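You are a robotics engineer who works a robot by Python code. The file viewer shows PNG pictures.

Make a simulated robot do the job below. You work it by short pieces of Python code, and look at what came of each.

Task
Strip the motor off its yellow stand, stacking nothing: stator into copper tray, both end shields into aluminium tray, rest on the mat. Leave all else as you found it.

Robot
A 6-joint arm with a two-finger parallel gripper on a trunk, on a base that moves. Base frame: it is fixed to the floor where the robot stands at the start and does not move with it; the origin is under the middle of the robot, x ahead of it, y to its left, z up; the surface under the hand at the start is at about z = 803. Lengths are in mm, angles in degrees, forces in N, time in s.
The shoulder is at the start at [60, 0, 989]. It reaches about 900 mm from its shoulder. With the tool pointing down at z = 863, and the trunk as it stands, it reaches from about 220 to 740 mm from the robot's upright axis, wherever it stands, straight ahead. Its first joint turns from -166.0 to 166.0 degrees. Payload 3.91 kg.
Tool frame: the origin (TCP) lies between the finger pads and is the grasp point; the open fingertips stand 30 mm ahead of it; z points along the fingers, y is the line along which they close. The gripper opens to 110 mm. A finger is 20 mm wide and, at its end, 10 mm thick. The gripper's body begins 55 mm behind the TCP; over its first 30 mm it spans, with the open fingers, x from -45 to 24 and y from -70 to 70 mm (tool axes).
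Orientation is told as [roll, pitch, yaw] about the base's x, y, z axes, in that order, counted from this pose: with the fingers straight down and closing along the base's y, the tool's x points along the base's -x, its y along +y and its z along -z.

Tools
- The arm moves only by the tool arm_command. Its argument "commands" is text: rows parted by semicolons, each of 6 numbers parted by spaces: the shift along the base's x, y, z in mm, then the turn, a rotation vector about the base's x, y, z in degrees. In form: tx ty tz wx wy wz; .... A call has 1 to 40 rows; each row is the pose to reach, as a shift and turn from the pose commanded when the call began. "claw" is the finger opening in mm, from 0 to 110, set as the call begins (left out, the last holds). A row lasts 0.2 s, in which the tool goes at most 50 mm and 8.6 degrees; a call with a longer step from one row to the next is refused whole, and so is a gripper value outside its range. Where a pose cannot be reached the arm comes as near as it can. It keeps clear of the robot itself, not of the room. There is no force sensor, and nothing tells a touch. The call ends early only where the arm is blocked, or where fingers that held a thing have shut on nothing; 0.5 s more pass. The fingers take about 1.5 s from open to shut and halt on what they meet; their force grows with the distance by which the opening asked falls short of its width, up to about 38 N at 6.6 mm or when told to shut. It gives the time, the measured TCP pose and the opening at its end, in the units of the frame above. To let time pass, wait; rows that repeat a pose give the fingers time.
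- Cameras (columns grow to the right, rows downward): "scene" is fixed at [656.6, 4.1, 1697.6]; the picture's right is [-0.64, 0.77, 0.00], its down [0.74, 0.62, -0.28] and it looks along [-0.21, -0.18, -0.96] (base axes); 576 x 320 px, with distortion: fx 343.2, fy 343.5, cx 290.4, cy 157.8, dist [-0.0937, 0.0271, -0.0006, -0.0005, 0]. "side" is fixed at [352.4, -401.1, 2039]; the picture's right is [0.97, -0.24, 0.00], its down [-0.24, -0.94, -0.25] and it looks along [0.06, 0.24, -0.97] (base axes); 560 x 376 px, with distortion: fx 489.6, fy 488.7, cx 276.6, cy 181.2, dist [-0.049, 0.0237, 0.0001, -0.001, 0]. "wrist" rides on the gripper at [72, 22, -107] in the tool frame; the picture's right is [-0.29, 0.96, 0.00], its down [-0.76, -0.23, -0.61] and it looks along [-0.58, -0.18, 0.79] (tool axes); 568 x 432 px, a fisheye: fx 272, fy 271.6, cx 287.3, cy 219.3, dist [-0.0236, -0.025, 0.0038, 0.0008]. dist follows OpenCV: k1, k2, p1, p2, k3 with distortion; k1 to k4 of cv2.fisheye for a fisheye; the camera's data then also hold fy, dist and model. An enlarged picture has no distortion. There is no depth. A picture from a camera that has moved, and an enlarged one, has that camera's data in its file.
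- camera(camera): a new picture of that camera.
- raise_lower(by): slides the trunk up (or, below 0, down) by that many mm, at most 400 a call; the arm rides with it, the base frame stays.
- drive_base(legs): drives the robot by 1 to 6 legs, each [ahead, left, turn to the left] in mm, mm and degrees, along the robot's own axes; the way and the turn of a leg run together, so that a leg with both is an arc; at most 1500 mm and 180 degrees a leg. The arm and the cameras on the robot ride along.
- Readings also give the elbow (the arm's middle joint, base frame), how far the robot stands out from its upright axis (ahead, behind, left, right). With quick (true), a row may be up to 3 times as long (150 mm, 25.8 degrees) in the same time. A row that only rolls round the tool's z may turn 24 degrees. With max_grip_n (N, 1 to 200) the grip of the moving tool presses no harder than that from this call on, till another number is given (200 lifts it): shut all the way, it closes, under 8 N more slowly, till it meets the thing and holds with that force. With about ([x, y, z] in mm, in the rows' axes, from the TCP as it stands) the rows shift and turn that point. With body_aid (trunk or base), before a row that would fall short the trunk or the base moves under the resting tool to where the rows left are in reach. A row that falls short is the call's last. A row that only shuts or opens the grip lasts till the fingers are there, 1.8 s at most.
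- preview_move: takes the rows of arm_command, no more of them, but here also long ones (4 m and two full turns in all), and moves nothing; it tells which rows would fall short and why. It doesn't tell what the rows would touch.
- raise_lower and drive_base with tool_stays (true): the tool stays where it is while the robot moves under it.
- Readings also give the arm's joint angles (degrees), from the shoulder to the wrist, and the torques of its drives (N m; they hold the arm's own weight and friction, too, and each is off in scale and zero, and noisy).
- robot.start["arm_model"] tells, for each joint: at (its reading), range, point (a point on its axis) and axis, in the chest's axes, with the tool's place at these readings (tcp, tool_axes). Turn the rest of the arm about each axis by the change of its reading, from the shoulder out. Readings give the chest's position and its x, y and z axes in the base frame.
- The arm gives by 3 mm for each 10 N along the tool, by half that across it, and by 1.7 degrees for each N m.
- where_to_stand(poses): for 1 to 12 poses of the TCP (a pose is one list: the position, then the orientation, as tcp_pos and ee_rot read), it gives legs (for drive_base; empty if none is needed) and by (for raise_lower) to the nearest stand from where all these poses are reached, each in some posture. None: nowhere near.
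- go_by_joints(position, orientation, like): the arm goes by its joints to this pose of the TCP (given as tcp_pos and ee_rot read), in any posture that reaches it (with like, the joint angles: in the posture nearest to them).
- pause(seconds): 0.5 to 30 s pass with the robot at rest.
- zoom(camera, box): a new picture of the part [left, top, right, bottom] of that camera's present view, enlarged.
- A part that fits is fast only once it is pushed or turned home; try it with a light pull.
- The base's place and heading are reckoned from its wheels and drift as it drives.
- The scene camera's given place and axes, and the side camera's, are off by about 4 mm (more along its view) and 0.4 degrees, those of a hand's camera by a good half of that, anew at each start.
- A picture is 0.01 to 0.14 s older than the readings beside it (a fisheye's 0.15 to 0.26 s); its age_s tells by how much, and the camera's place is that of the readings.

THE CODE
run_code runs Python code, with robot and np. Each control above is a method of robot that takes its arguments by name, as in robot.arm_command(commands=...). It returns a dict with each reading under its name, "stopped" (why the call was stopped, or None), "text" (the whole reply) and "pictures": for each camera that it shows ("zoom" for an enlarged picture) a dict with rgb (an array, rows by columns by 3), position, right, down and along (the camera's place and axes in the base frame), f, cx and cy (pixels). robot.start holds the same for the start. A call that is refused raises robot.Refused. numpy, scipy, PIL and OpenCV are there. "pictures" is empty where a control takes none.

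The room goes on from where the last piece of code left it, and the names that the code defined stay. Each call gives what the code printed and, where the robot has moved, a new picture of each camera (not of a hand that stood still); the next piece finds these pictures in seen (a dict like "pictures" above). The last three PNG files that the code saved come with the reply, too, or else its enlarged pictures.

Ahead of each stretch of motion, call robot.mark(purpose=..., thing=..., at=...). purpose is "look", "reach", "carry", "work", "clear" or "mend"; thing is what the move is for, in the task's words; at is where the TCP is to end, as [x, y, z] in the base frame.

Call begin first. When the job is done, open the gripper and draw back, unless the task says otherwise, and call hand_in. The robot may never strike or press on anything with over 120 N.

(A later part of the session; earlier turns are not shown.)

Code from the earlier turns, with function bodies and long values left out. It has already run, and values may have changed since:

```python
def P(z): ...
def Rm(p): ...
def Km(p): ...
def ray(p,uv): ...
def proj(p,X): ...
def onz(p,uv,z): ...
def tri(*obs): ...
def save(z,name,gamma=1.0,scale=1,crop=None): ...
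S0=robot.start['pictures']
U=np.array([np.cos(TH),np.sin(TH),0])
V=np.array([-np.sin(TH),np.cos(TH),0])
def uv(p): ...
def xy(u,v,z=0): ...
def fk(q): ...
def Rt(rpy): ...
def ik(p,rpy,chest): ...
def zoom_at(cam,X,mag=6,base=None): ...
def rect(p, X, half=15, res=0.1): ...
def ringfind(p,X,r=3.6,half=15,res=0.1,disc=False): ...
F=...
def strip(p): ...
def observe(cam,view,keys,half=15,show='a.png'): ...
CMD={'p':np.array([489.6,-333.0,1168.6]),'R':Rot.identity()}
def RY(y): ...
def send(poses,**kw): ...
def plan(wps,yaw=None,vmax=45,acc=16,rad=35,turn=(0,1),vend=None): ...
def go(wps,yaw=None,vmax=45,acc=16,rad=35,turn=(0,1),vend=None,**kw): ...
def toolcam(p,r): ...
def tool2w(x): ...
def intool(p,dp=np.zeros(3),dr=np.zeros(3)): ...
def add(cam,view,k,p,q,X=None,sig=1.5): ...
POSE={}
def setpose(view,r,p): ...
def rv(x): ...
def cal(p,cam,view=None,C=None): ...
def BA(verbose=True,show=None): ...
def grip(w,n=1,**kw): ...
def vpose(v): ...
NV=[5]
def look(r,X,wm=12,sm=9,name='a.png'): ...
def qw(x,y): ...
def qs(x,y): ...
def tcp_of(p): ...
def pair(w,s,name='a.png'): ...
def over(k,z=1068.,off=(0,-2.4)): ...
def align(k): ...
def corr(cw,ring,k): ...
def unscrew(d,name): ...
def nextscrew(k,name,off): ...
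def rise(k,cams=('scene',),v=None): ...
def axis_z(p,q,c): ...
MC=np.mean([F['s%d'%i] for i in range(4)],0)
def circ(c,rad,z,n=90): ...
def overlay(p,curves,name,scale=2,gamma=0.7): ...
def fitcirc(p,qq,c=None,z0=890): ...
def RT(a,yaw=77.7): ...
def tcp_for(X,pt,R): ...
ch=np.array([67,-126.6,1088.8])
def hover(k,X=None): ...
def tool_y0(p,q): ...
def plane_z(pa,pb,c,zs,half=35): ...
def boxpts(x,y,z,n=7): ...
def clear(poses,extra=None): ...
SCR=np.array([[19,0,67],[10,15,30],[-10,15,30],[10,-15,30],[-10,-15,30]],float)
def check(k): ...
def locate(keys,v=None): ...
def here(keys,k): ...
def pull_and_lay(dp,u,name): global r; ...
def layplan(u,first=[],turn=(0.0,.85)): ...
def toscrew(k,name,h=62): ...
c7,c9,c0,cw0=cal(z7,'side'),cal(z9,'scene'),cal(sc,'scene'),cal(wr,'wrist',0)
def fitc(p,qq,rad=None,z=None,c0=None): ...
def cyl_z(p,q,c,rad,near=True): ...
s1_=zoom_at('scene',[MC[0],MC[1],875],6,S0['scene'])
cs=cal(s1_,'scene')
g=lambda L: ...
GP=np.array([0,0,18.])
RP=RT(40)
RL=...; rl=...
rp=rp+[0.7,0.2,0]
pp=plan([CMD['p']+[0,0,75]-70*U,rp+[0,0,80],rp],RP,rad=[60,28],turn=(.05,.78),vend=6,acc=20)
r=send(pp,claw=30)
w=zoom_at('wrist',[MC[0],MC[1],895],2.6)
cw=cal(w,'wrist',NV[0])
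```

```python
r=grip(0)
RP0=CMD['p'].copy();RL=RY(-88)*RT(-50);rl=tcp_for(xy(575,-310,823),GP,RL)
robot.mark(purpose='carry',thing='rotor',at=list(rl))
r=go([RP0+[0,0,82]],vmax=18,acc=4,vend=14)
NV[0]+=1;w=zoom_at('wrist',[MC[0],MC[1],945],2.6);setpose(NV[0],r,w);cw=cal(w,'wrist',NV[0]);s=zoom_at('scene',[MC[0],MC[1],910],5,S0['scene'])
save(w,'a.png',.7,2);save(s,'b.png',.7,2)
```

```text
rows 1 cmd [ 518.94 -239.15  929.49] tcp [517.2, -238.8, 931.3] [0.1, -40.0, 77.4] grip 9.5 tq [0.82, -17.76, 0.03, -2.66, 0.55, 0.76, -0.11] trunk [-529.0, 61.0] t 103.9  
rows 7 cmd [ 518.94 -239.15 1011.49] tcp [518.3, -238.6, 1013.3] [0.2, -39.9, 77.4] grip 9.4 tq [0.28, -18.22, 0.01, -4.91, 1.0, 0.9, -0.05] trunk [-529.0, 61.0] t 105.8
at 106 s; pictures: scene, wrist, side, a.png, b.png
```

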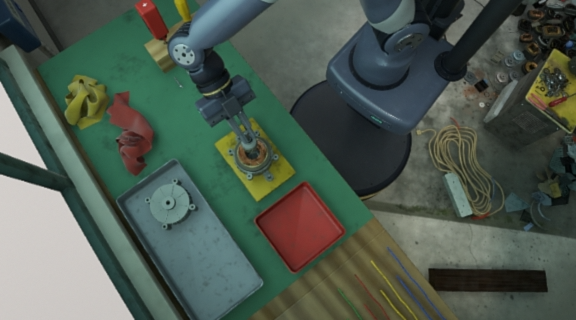

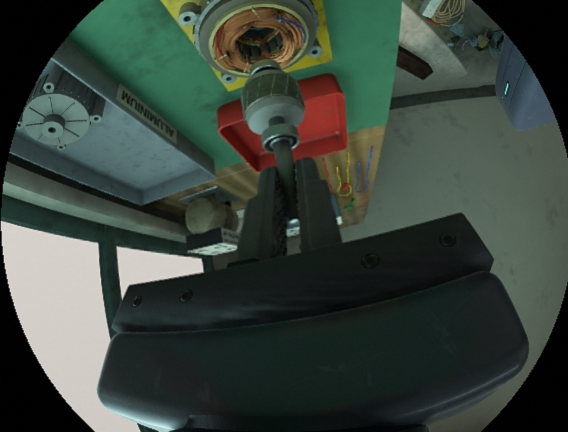

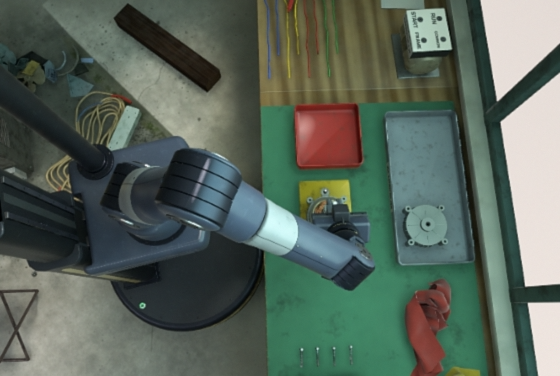

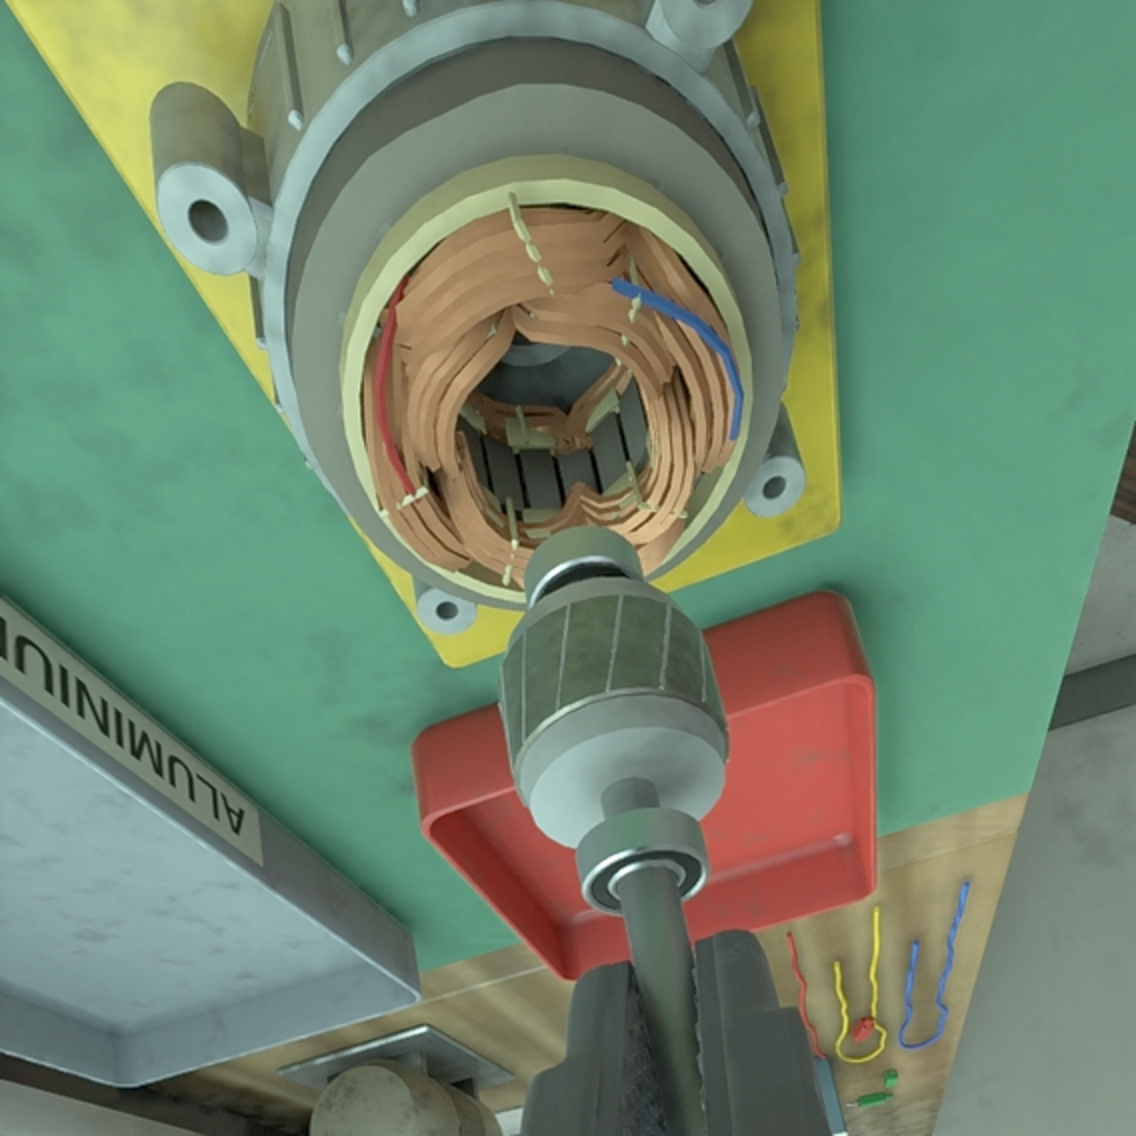

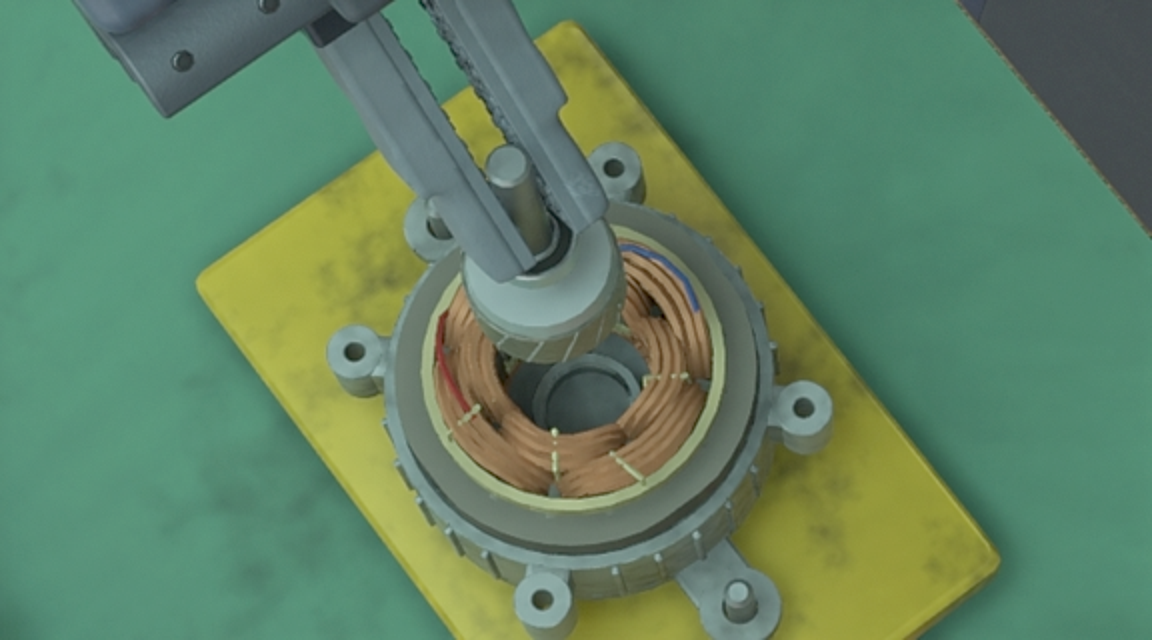

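```python
t,R=vpose(NV[0]);G=t+R@GP
rr=[axis_z(cw,np.array(q)/2,G) for q in[(500,700),(728,740)]];print(G,rr);RR=np.mean([a[1] for a in rr])
print('core',cyl_z(cw,np.array((610,596))/2,G,RR)-G[2],cyl_z(cw,np.array((620,692))/2,G,RR)-G[2],'end',cyl_z(cw,np.array((582,526))/2,G,10.8)-G[2])
AX=np.array([np.sin(np.radians(40)),0,np.cos(np.radians(40))]);NX=np.array([AX[2],0,-AX[0]])
ROT=np.array([GP+AX*l+rad*(np.cos(a)*NX+np.sin(a)*np.array([0,1,0])) for l,rad in[(50,RR),(72,RR),(92,11)] for a in np.linspace(0,2*np.pi,16,endpoint=False)])
rl=tcp_for(xy(575,-310,802.5+RR),GP,RL)-[0,0,1]
pp=plan([xy(572,-270,1012),rl+[0,0,75],rl+[0,0,7]],RL,rad=[90,40],turn=(0.0,.9),vend=6,acc=14)
print(len(pp),clear(pp),clear(pp,ROT),clear(pp,SCR[1:]),send(pp,preview=True)['text'])
assert clear(pp,ROT)[0]>5 and clear(pp).min()>25 and 17<RR<21
r=send(pp)
w2=P(robot.zoom(camera='wrist',box=[165,0,383,218]));save(w2,'a.png',.7,1.5)
```

```text
[ 521.06 -227.46  999.47] [(np.float64(932.1), np.float64(18.79)), (np.float64(950.3), np.float64(18.79))]
core -67.8676450459592 -49.76764504595917 end -91.16764504595926
19 [ 70.38 121.97 129.66 190.88  37.24] [  3.04   0.   169.38 180.29   6.  ] [ 76.86  46.8  174.04 205.12   9.42] every row is in reach
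Traceback (most recent call last):
  File "code59", line 9, in <module>
    assert clear(pp,ROT)[0]>5 and clear(pp).min()>25 and 17<RR<21
           ^^^^^^^^^^^^^^^^^^^^^^^^^^^^^^^^^^^^^^^^^^^^^^^^^^^^^^
AssertionError
at 106 s; pictures: scene, wrist, side
```

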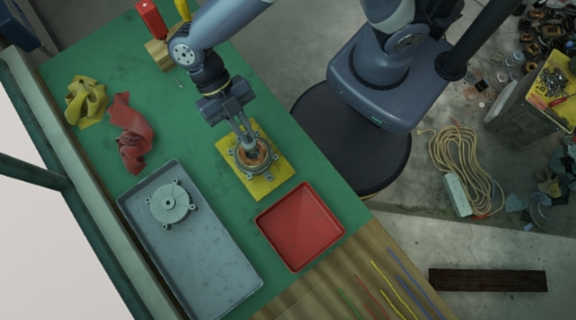

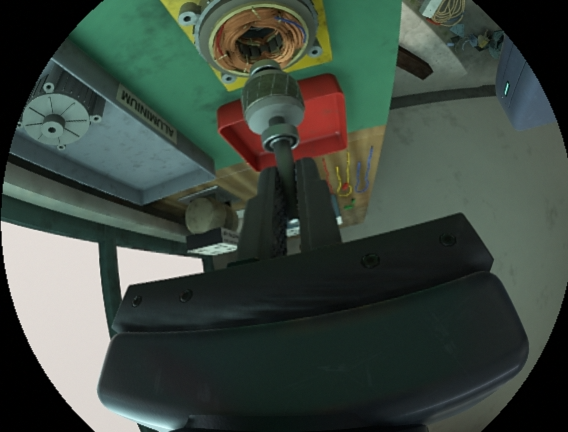

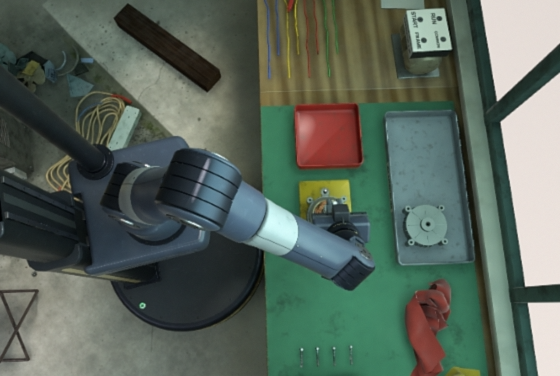

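```python
r=send(pp)
w2=P(robot.zoom(camera='wrist',box=[165,0,383,218]));NV[0]+=1;setpose(NV[0],r,w2)
t,R=vpose(NV[0]);overlay(cal(w2,'wrist',NV[0]),[t+ROT@R.T],'a.png',2);print('low',(t+ROT@R.T)[:,2].min())
s=cal(zoom_at('scene',xy(540,-310,825),5,S0['scene']),'scene');overlay(s,[t+ROT@R.T],'b.png',2)
```

```text
rows 19 cmd [ 509.33 -427.84  838.86] tcp [508.8, -428.7, 838.4] [0.2, 50.0, -10.0] grip 9.4 tq [0.52, -26.75, 0.1, -4.59, -0.22, 1.55, -0.15] trunk [-529.0, 61.0] t 109.9  
low 807.7137085519415
at 110 s; pictures: scene, wrist, side, a.png, b.png
```

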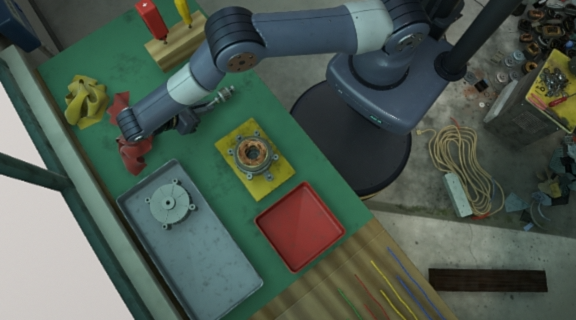

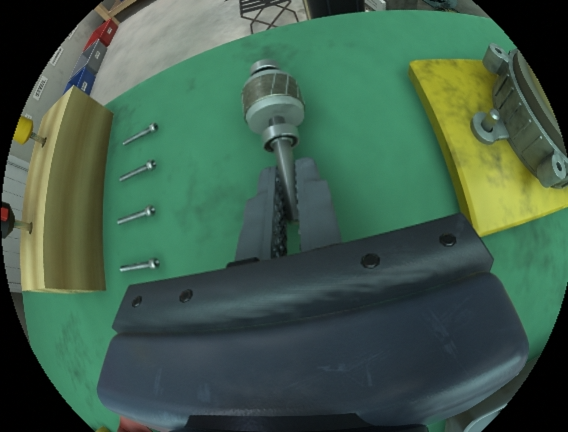

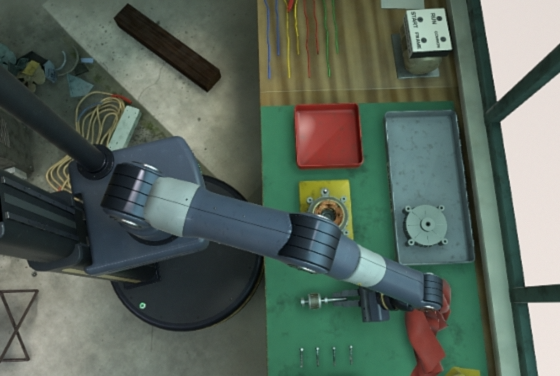

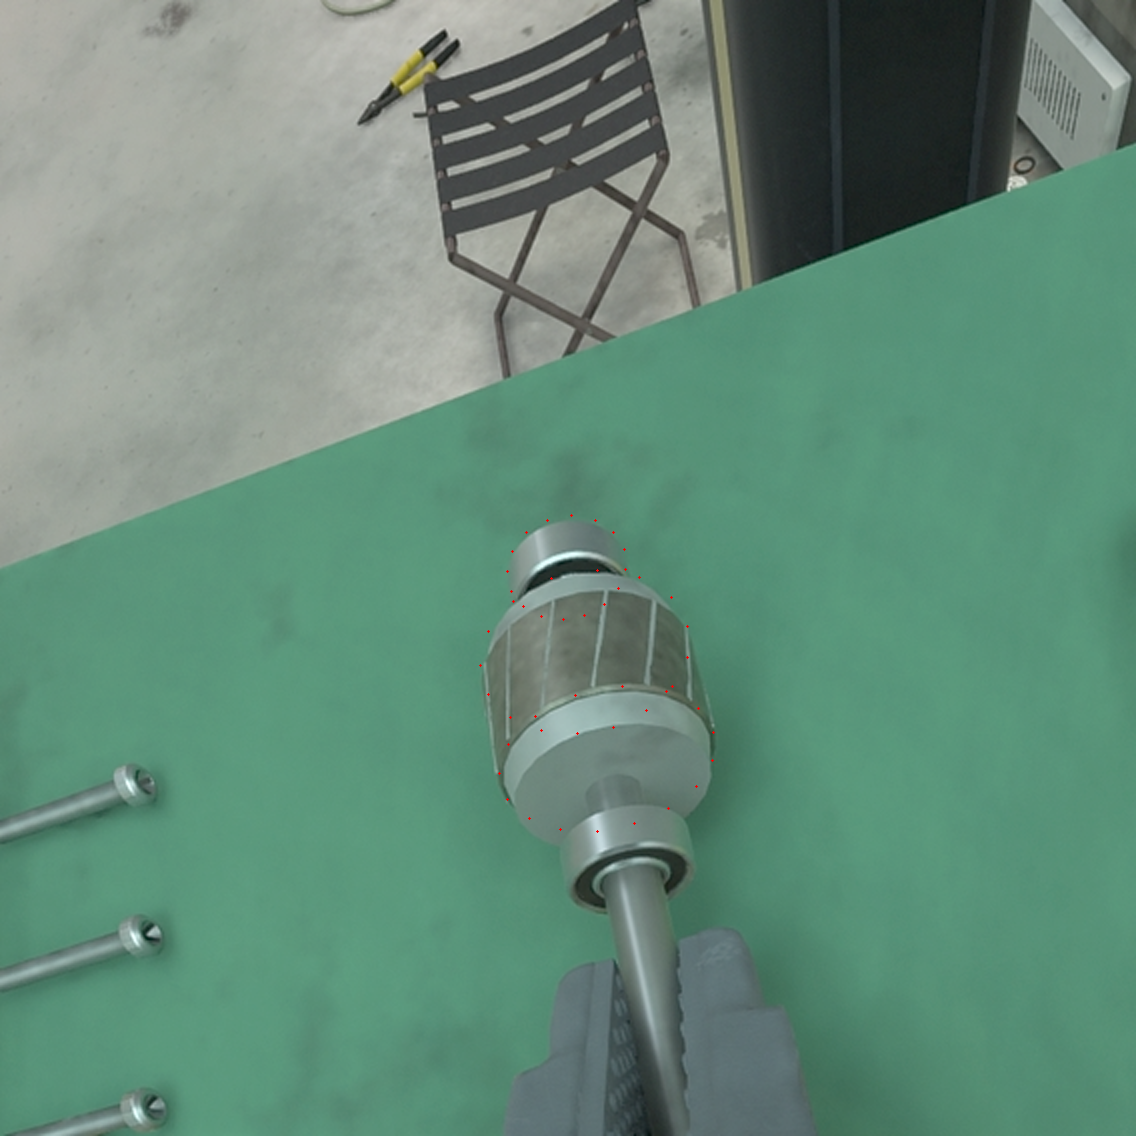

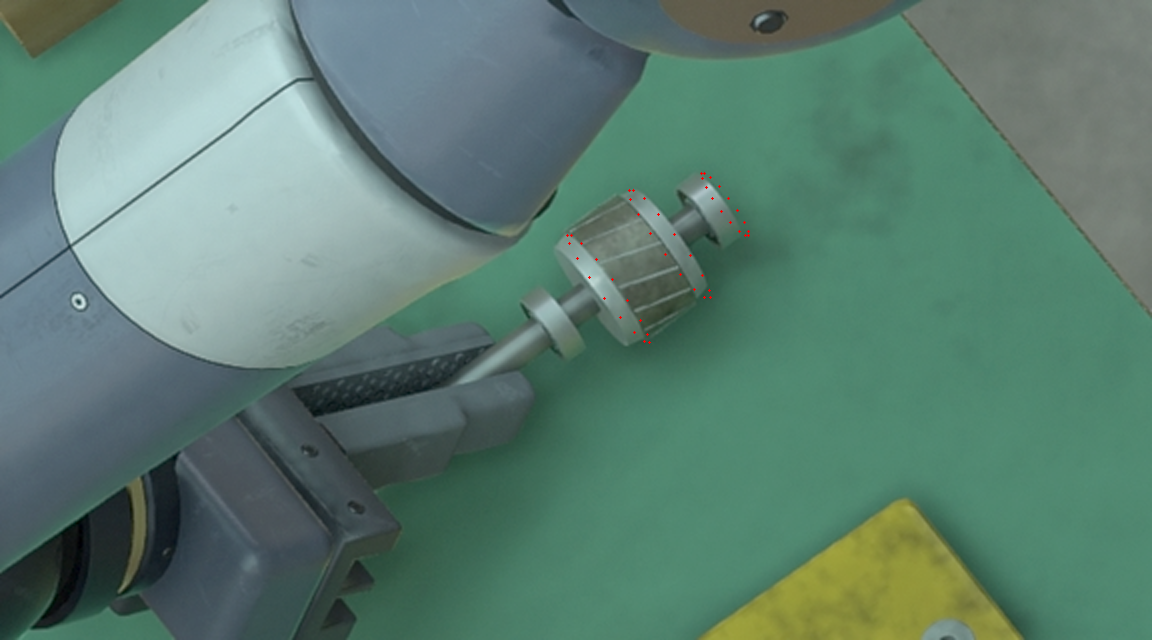

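```python
r=go([CMD['p']+[0,0,-6.5]],vmax=4,acc=4,vend=2.5)
robot.mark(purpose='clear',thing='rotor',at=list(CMD['p']))
r=grip(26)
import time
wa=P(robot.zoom(camera='wrist',box=[175,30,393,248]));time.sleep(1.0);zb=robot.zoom(camera='wrist',box=[175,30,393,248]);wb=P(zb)
save(np.hstack([wa['rgb'],wb['rgb']]),'a.png',.7,1.4)
```

```text
rows 2 cmd [ 509.33 -427.84  832.36] tcp [509.1, -428.9, 831.5] [0.1, 50.1, -9.9] grip 9.4 tq [0.85, -27.18, -0.02, -4.29, -0.29, 1.37, -0.11] trunk [-529.0, 61.0] t 110.7  
rows 1 cmd [ 509.33 -427.84  832.36] tcp [509.3, -428.5, 831.7] [0.2, 50.3, -9.9] grip 26.3 tq [0.48, -25.74, -0.04, -4.54, -0.09, 1.04, -0.12] trunk [-529.0, 61.0] t 111.5
at 112 s; pictures: scene, wrist, side, a.png
```

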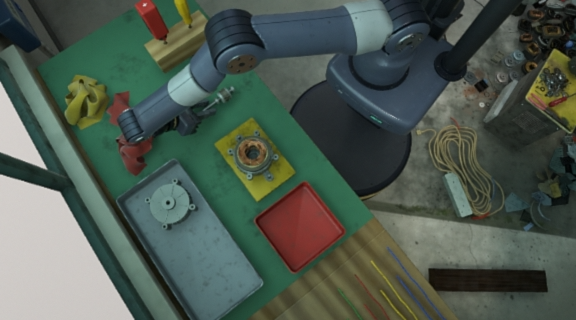

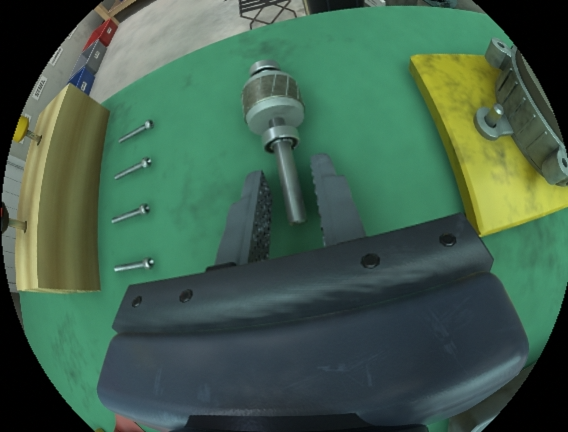

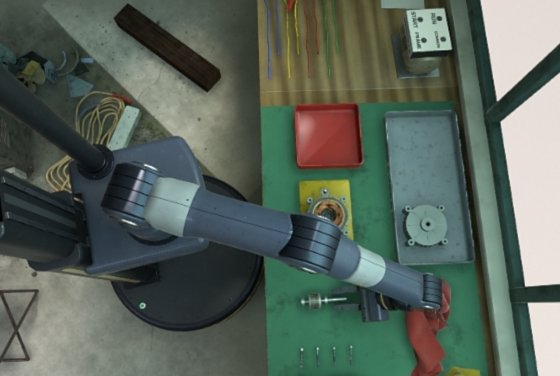

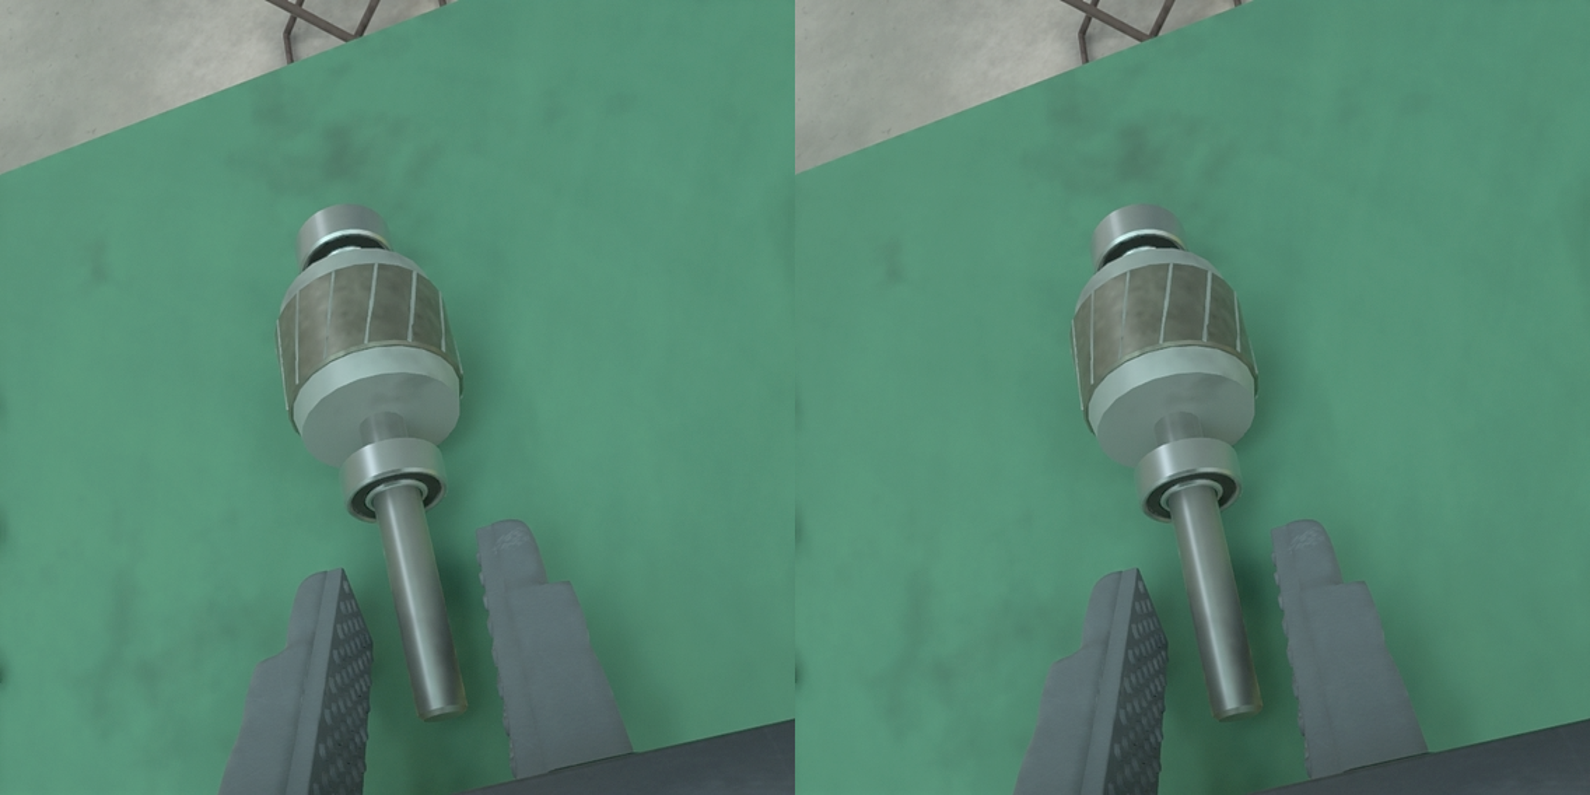

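```python
r=go([CMD['p']+[0,0,45]],acc=20)
st=np.array([MC[0]+.5,MC[1],887.5])
robot.mark(purpose='reach',thing='stator',at=list(st))
pp=plan([CMD['p']+[0,0,75]+50*V,st+[0,0,75],st+[0,0,26]],-12.3,rad=[60,30],turn=(.0,.8),vend=8,acc=20)
print(len(pp),np.array([uv(p) for p,_ in pp]))
r=send(pp,claw=110)
NV[0]+=1;w=zoom_at('wrist',[MC[0],MC[1],867],2.6);setpose(NV[0],r,w);cw=cal(w,'wrist',NV[0])
overlay(cw,[circ(MC,46.7,867.5),circ(MC,50.8,857.5)],'a.png',2)
```

```text
rows 3 cmd [ 509.33 -427.84  877.36] tcp [509.2, -427.1, 878.2] [0.3, 50.3, -9.9] grip 26.3 tq [0.78, -26.31, 0.0, -4.16, -0.16, 0.88, -0.07] trunk [-529.0, 61.0] t 112.6  
10 [[ 588.78 -301.14  889.93]
 [ 588.55 -283.67  914.55]
 [ 586.39 -258.72  937.34]
 [ 581.76 -228.35  951.5 ]
 [ 575.27 -195.48  956.76]
 [ 568.27 -162.3   959.04]
 [ 561.29 -129.17  959.61]
 [ 557.7  -112.16  937.66]
 [ 557.65 -111.92  919.54]
 [ 557.65 -111.92  913.5 ]]
rows 10 cmd [ 521.   -228.15  913.5 ] tcp [519.1, -225.9, 915.6] [-0.1, 0.1, -12.3] grip 109.9 tq [0.9, -16.96, 0.01, -3.17, 0.28, 0.12, -0.16] trunk [-529.0, 61.0] t 114.9
at 115 s; pictures: scene, wrist, side, a.png
```

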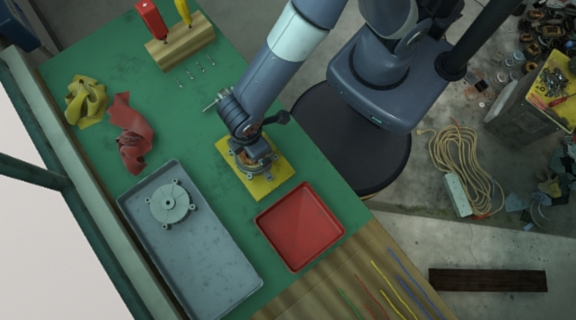

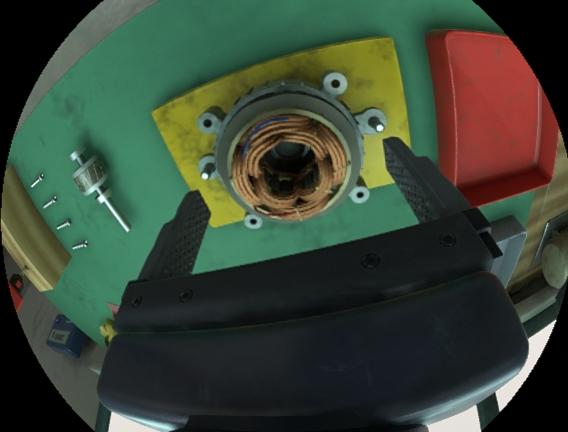

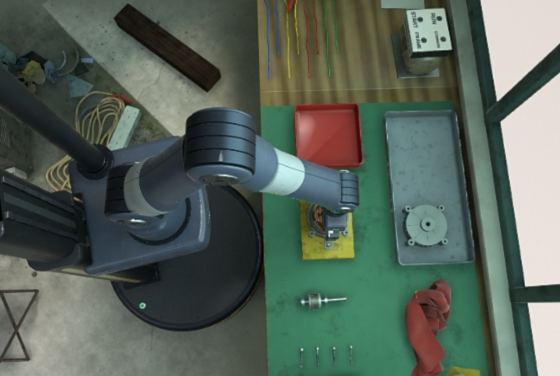

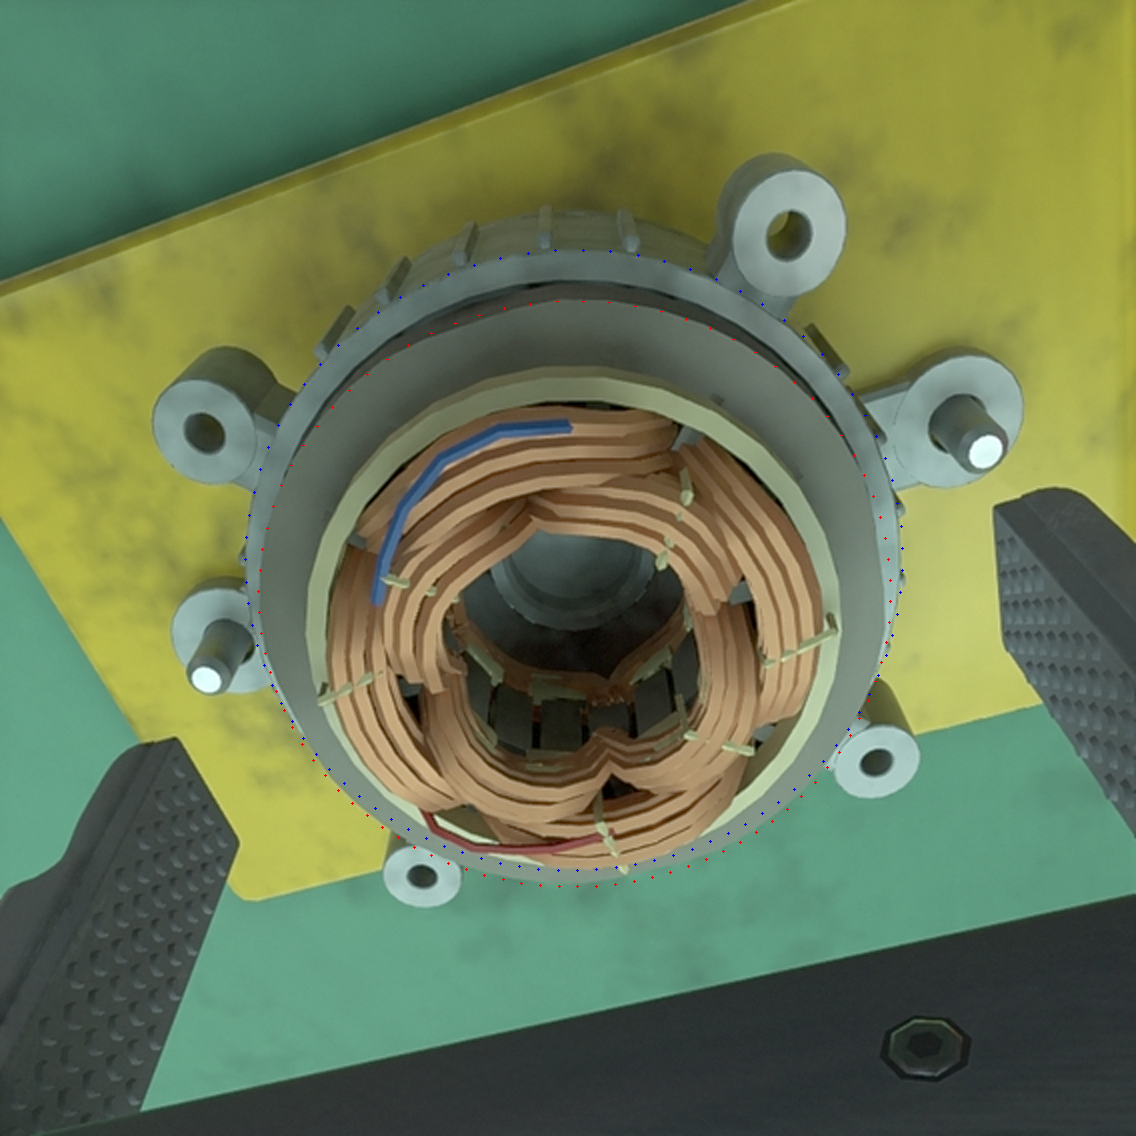

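```python
print(POSE[NV[0]][0])
L=[onz(cw,np.array(q)/2,857.5) for q in[(204,431),(790,233),(877,761),(422,876)]];print(np.mean(L,0),[np.linalg.norm(L[i]-L[i-1]) for i in range(4)])
r=go([[521.2,-228.6,887.8]],vmax=12,acc=8,vend=4)
e=np.array(r['tcp_pos'])-[520.5,-228.2,889.2]
if abs(e).max()<2.2:
    r=grip(0)
    ST0=CMD['p'].copy();TC=xy(573,106,870)
    if 89<r['grip_width']<96:
        robot.mark(purpose='carry',thing='stator',at=list(TC))
        r=go([ST0+[0,0,48]],vmax=16,acc=4,vend=14)
    NV[0]+=1;w=zoom_at('wrist',[MC[0],MC[1],890],2.2);setpose(NV[0],r,w);s=zoom_at('scene',[MC[0],MC[1],880],5,S0['scene'])
    save(w,'a.png',.7,1.4);save(s,'b.png',.7,2)
```

```text
[ 519.46 -226.95  914.92]
[ 520.27 -228.09  857.5 ] [np.float64(83.87174037124132), np.float64(83.8940028731947), np.float64(83.66989039744236), np.float64(83.79469299920463)]
rows 4 cmd [ 521.2 -228.6  887.8] tcp [521.4, -228.0, 888.5] [-0.1, 0.2, -12.4] grip 109.9 tq [0.2, -17.67, 0.03, -3.17, 0.14, 0.07, -0.07] trunk [-529.0, 61.0] t 116.0  
rows 1 cmd [ 521.2 -228.6  887.8] tcp [521.5, -228.5, 888.3] [0.0, 0.2, -12.3] grip 91.7 tq [0.39, -18.49, -0.09, -2.46, 0.05, 0.35, 0.07] trunk [-529.0, 61.0] t 117.4  
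rows 5 cmd [ 521.2 -228.6  935.8] tcp [519.7, -228.1, 937.1] [-0.1, 0.3, -12.4] grip 91.7 tq [0.64, -19.17, -0.07, -5.5, 0.18, 0.03, -0.12] trunk [-529.0, 61.0] t 118.8
at 119 s; pictures: scene, wrist, side, a.png, b.png
```

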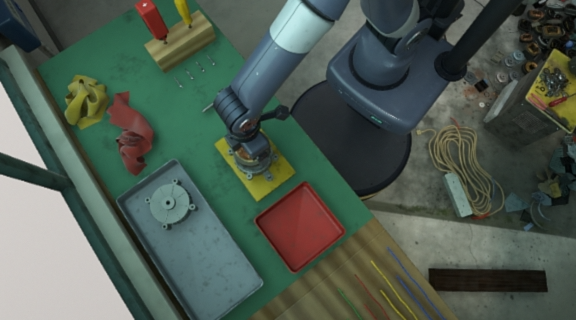

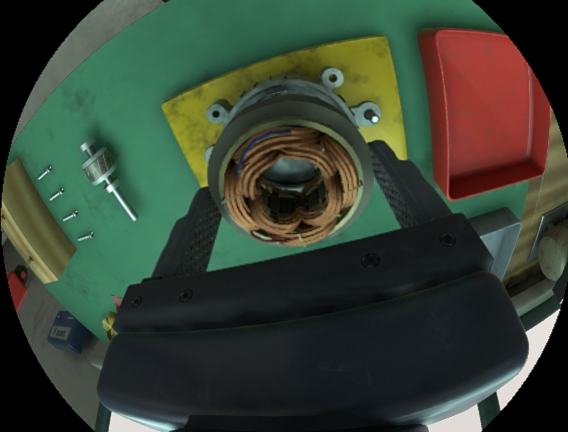

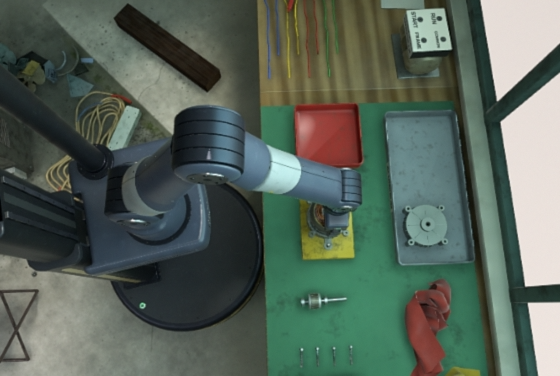

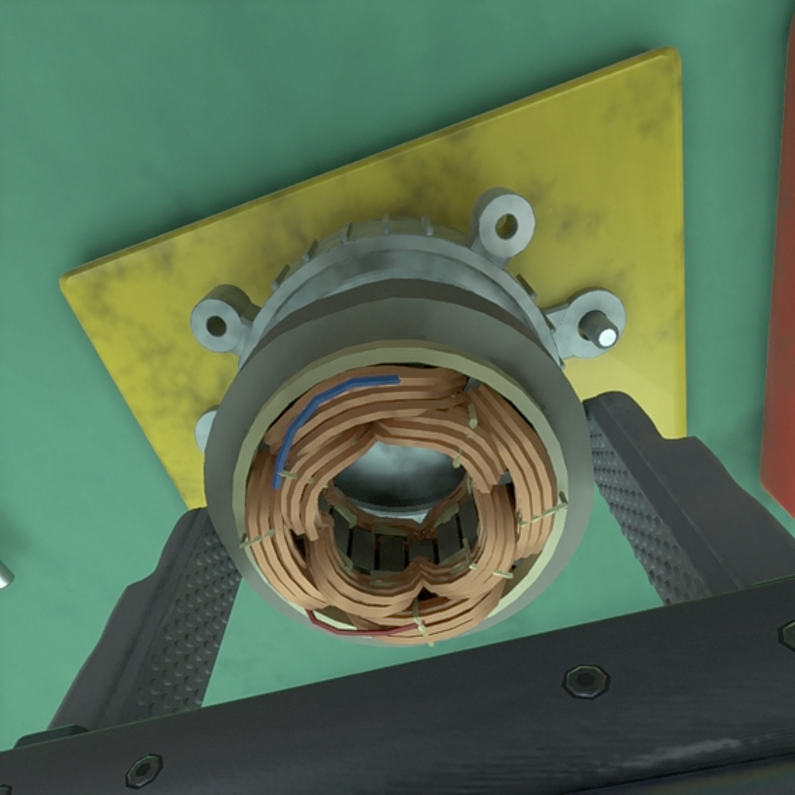

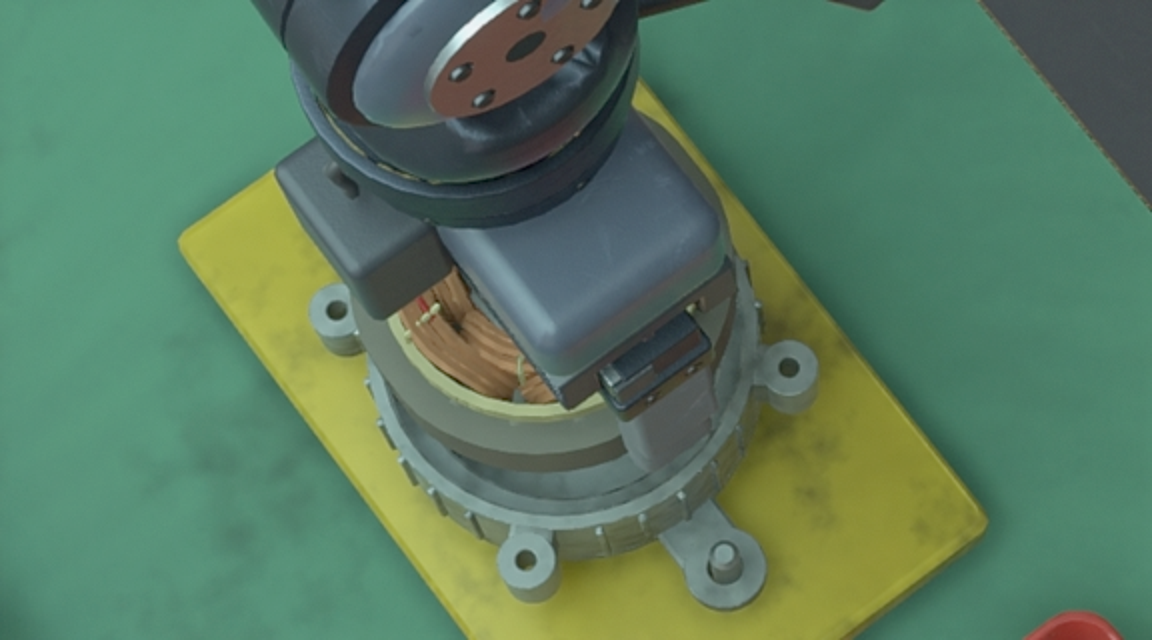

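```python
cs=cal(s1_,'scene')
for a,b in[((703,226),(377,602)),((887,320),(571,426)),((538,473),(604,838)),((757,537),(722,745)),((867,417),(686,494)),((550,468),(604,830))]:
    print(tri((cs,np.array(a)/2.5),(cw,np.array(b)/2)))
def sq(u0,u1,v0,v1,z,n=40):
    t=np.linspace(0,1,n);return np.array([xy(u0+(u1-u0)*a,v,z) for a in t for v in(v0,v1)]+[xy(u,v0+(v1-v0)*a,z) for a in t for u in(u0,u1)])
cur=[sq(490,657,21,190,842)]
overlay(c9,cur,'a.png',2);overlay(c7,cur+[sq(724,913,-234,162,842,80)],'b.png',2);overlay(cal(robot.camera(camera='wrist')['pictures']['wrist'],'wrist',NV[0]),cur,'c.png',2)
```

```text
(array([ 498.26, -247.19,  875.61]), array([0.07, 0.07]))
(array([ 490.66, -212.06,  875.89]), array([0.04, 0.04]))
(array([ 549.1 , -238.75,  876.21]), array([0.21, 0.21]))
(array([ 535.46, -207.38,  885.14]), array([6.12, 6.12]))
(array([ 505.71, -203.28,  875.5 ]), array([0.05, 0.05]))
(array([ 547.23, -237.69,  876.93]), array([0.11, 0.11]))
at 119 s; pictures: a.png, b.png, c.png
```

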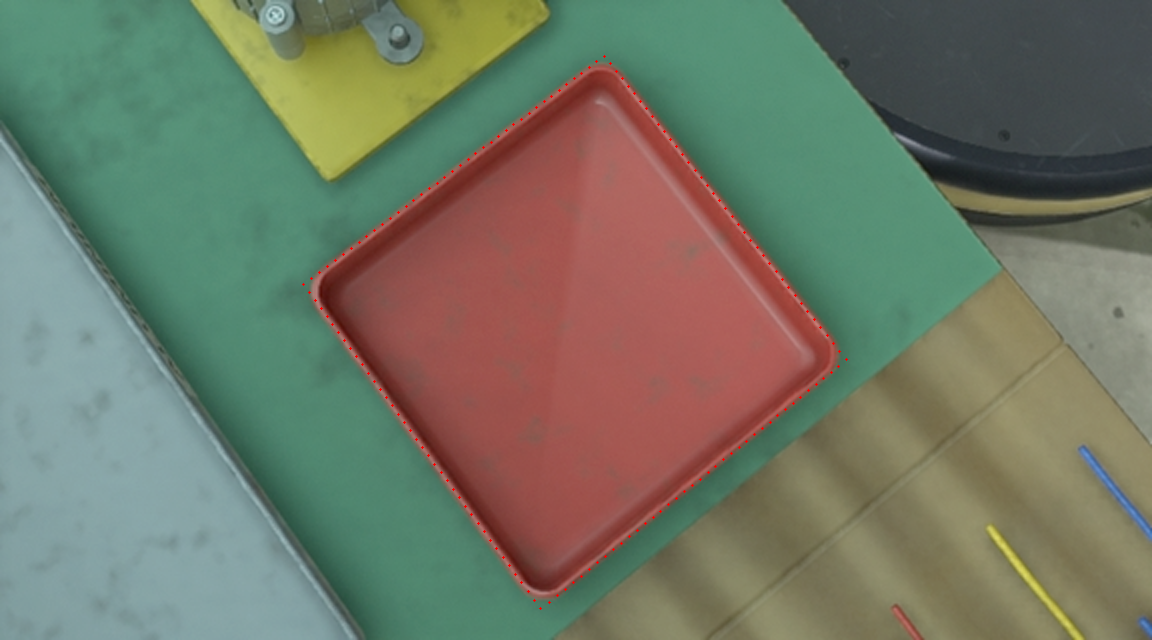

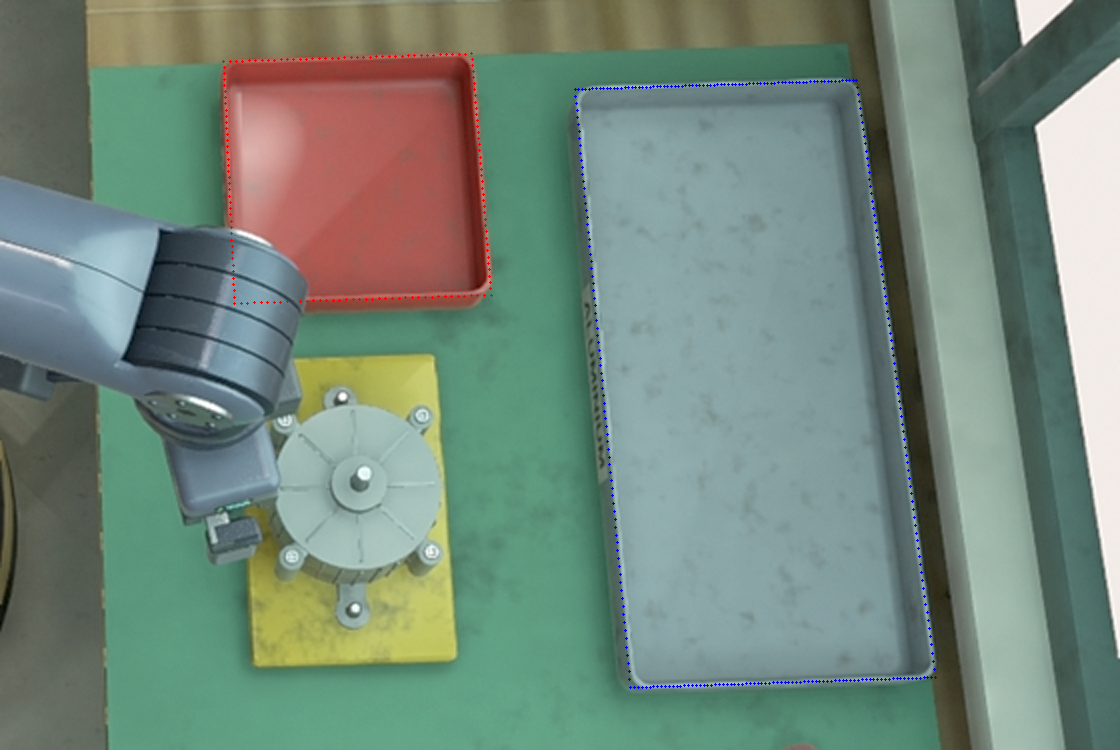

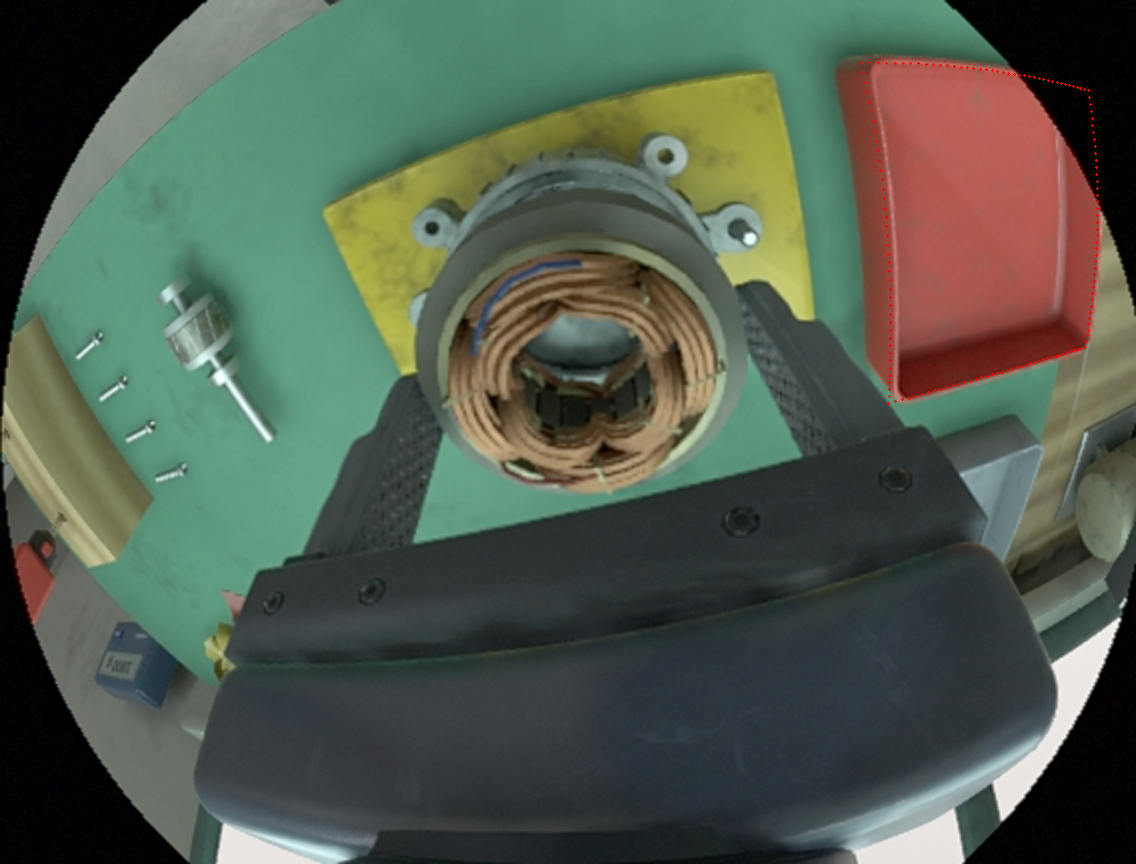

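```python
TC=xy(573,106,855.3)
robot.mark(purpose='carry',thing='stator',at=list(TC))
r=go([xy(565,0,945),TC+[0,0,80],TC],rad=[60,40],acc=12,vend=4)
```

```text
rows 11 cmd [582.43 -18.5  855.3 ] tcp [582.9, -19.2, 859.1] [0.0, 0.2, -12.4] grip 91.7 tq [-0.18, -21.19, -0.04, -3.43, 0.13, 0.2, -0.07] trunk [-529.0, 61.0] t 121.2
at 121 s; pictures: scene, wrist, side
```

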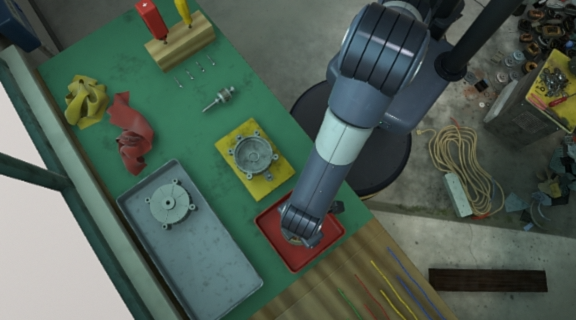

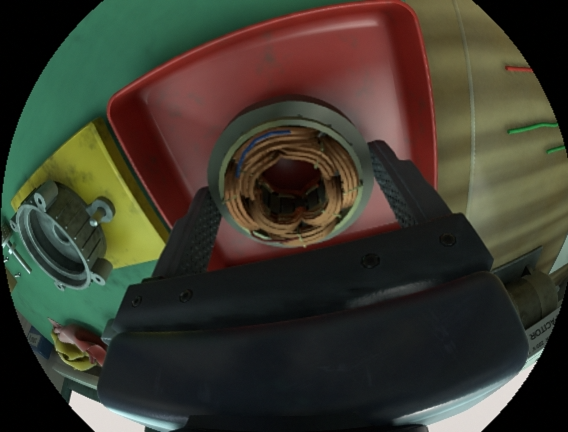

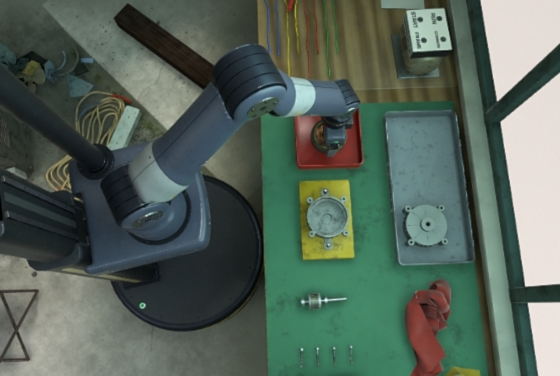

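```python
for q in[(323,350),(389,293),(462,258),(545,243),(632,246)]:
    e=uv(onz(cw,np.array(q)/2,854)-MC);print(np.hypot(e[0],e[1]),np.degrees(np.arctan2(e[1],-e[0])))
s=zoom_at('scene',[MC[0],MC[1],845],5,S0['scene']);save(s,'b.png',.7,2)
robot.mark(purpose='clear',thing='stator',at=list(CMD['p']+[0,0,60]))
r=send([(CMD['p']+[0,0,-1],CMD['R'])]*2,claw=110)
ls=np.array([521.0,-228.3,875.0]);LY=-12.3+6
robot.mark(purpose='reach',thing='lower end shield',at=list(ls))
r=go([CMD['p']+[0,0,75],ls+[0,0,62],ls+[0,0,19]],LY,rad=[30,28],turn=(.25,.8),acc=16,vend=6)
NV[0]+=1;w=zoom_at('wrist',[MC[0],MC[1],857],2.2);setpose(NV[0],r,w);cw=cal(w,'wrist',NV[0])
t,R=vpose(NV[0]);print(t)
overlay(cw,[circ(MC,50.8,857.5),np.array([(t+R@[x,y,30])*[1,1,0]+[0,0,857.5] for x in range(-10,11,2) for y in(-55,55)])],'a.png',2)
```

```text
51.46978670039415 -25.758881168508598
51.50440278675556 -12.15892466591103
51.429810869658176 0.04656463455882938
51.10911873307852 12.572902135693063
51.161085893858825 25.49084491028735
rows 2 cmd [582.43 -18.5  854.3 ] tcp [582.2, -20.0, 855.7] [-0.1, 0.3, -12.4] grip 109.7 tq [0.82, -20.88, 0.02, -3.13, 0.2, 0.04, -0.13] trunk [-529.0, 61.0] t 122.5  
rows 10 cmd [ 521.  -228.3  894. ] tcp [519.9, -228.5, 896.8] [0.0, 0.1, -6.5] grip 109.7 tq [-0.04, -16.44, 0.03, -3.28, 0.11, 0.02, -0.07] trunk [-529.0, 61.0] t 124.9  
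[ 519.95 -228.53  896.61]
at 125 s; pictures: scene, wrist, side, b.png, a.png
```

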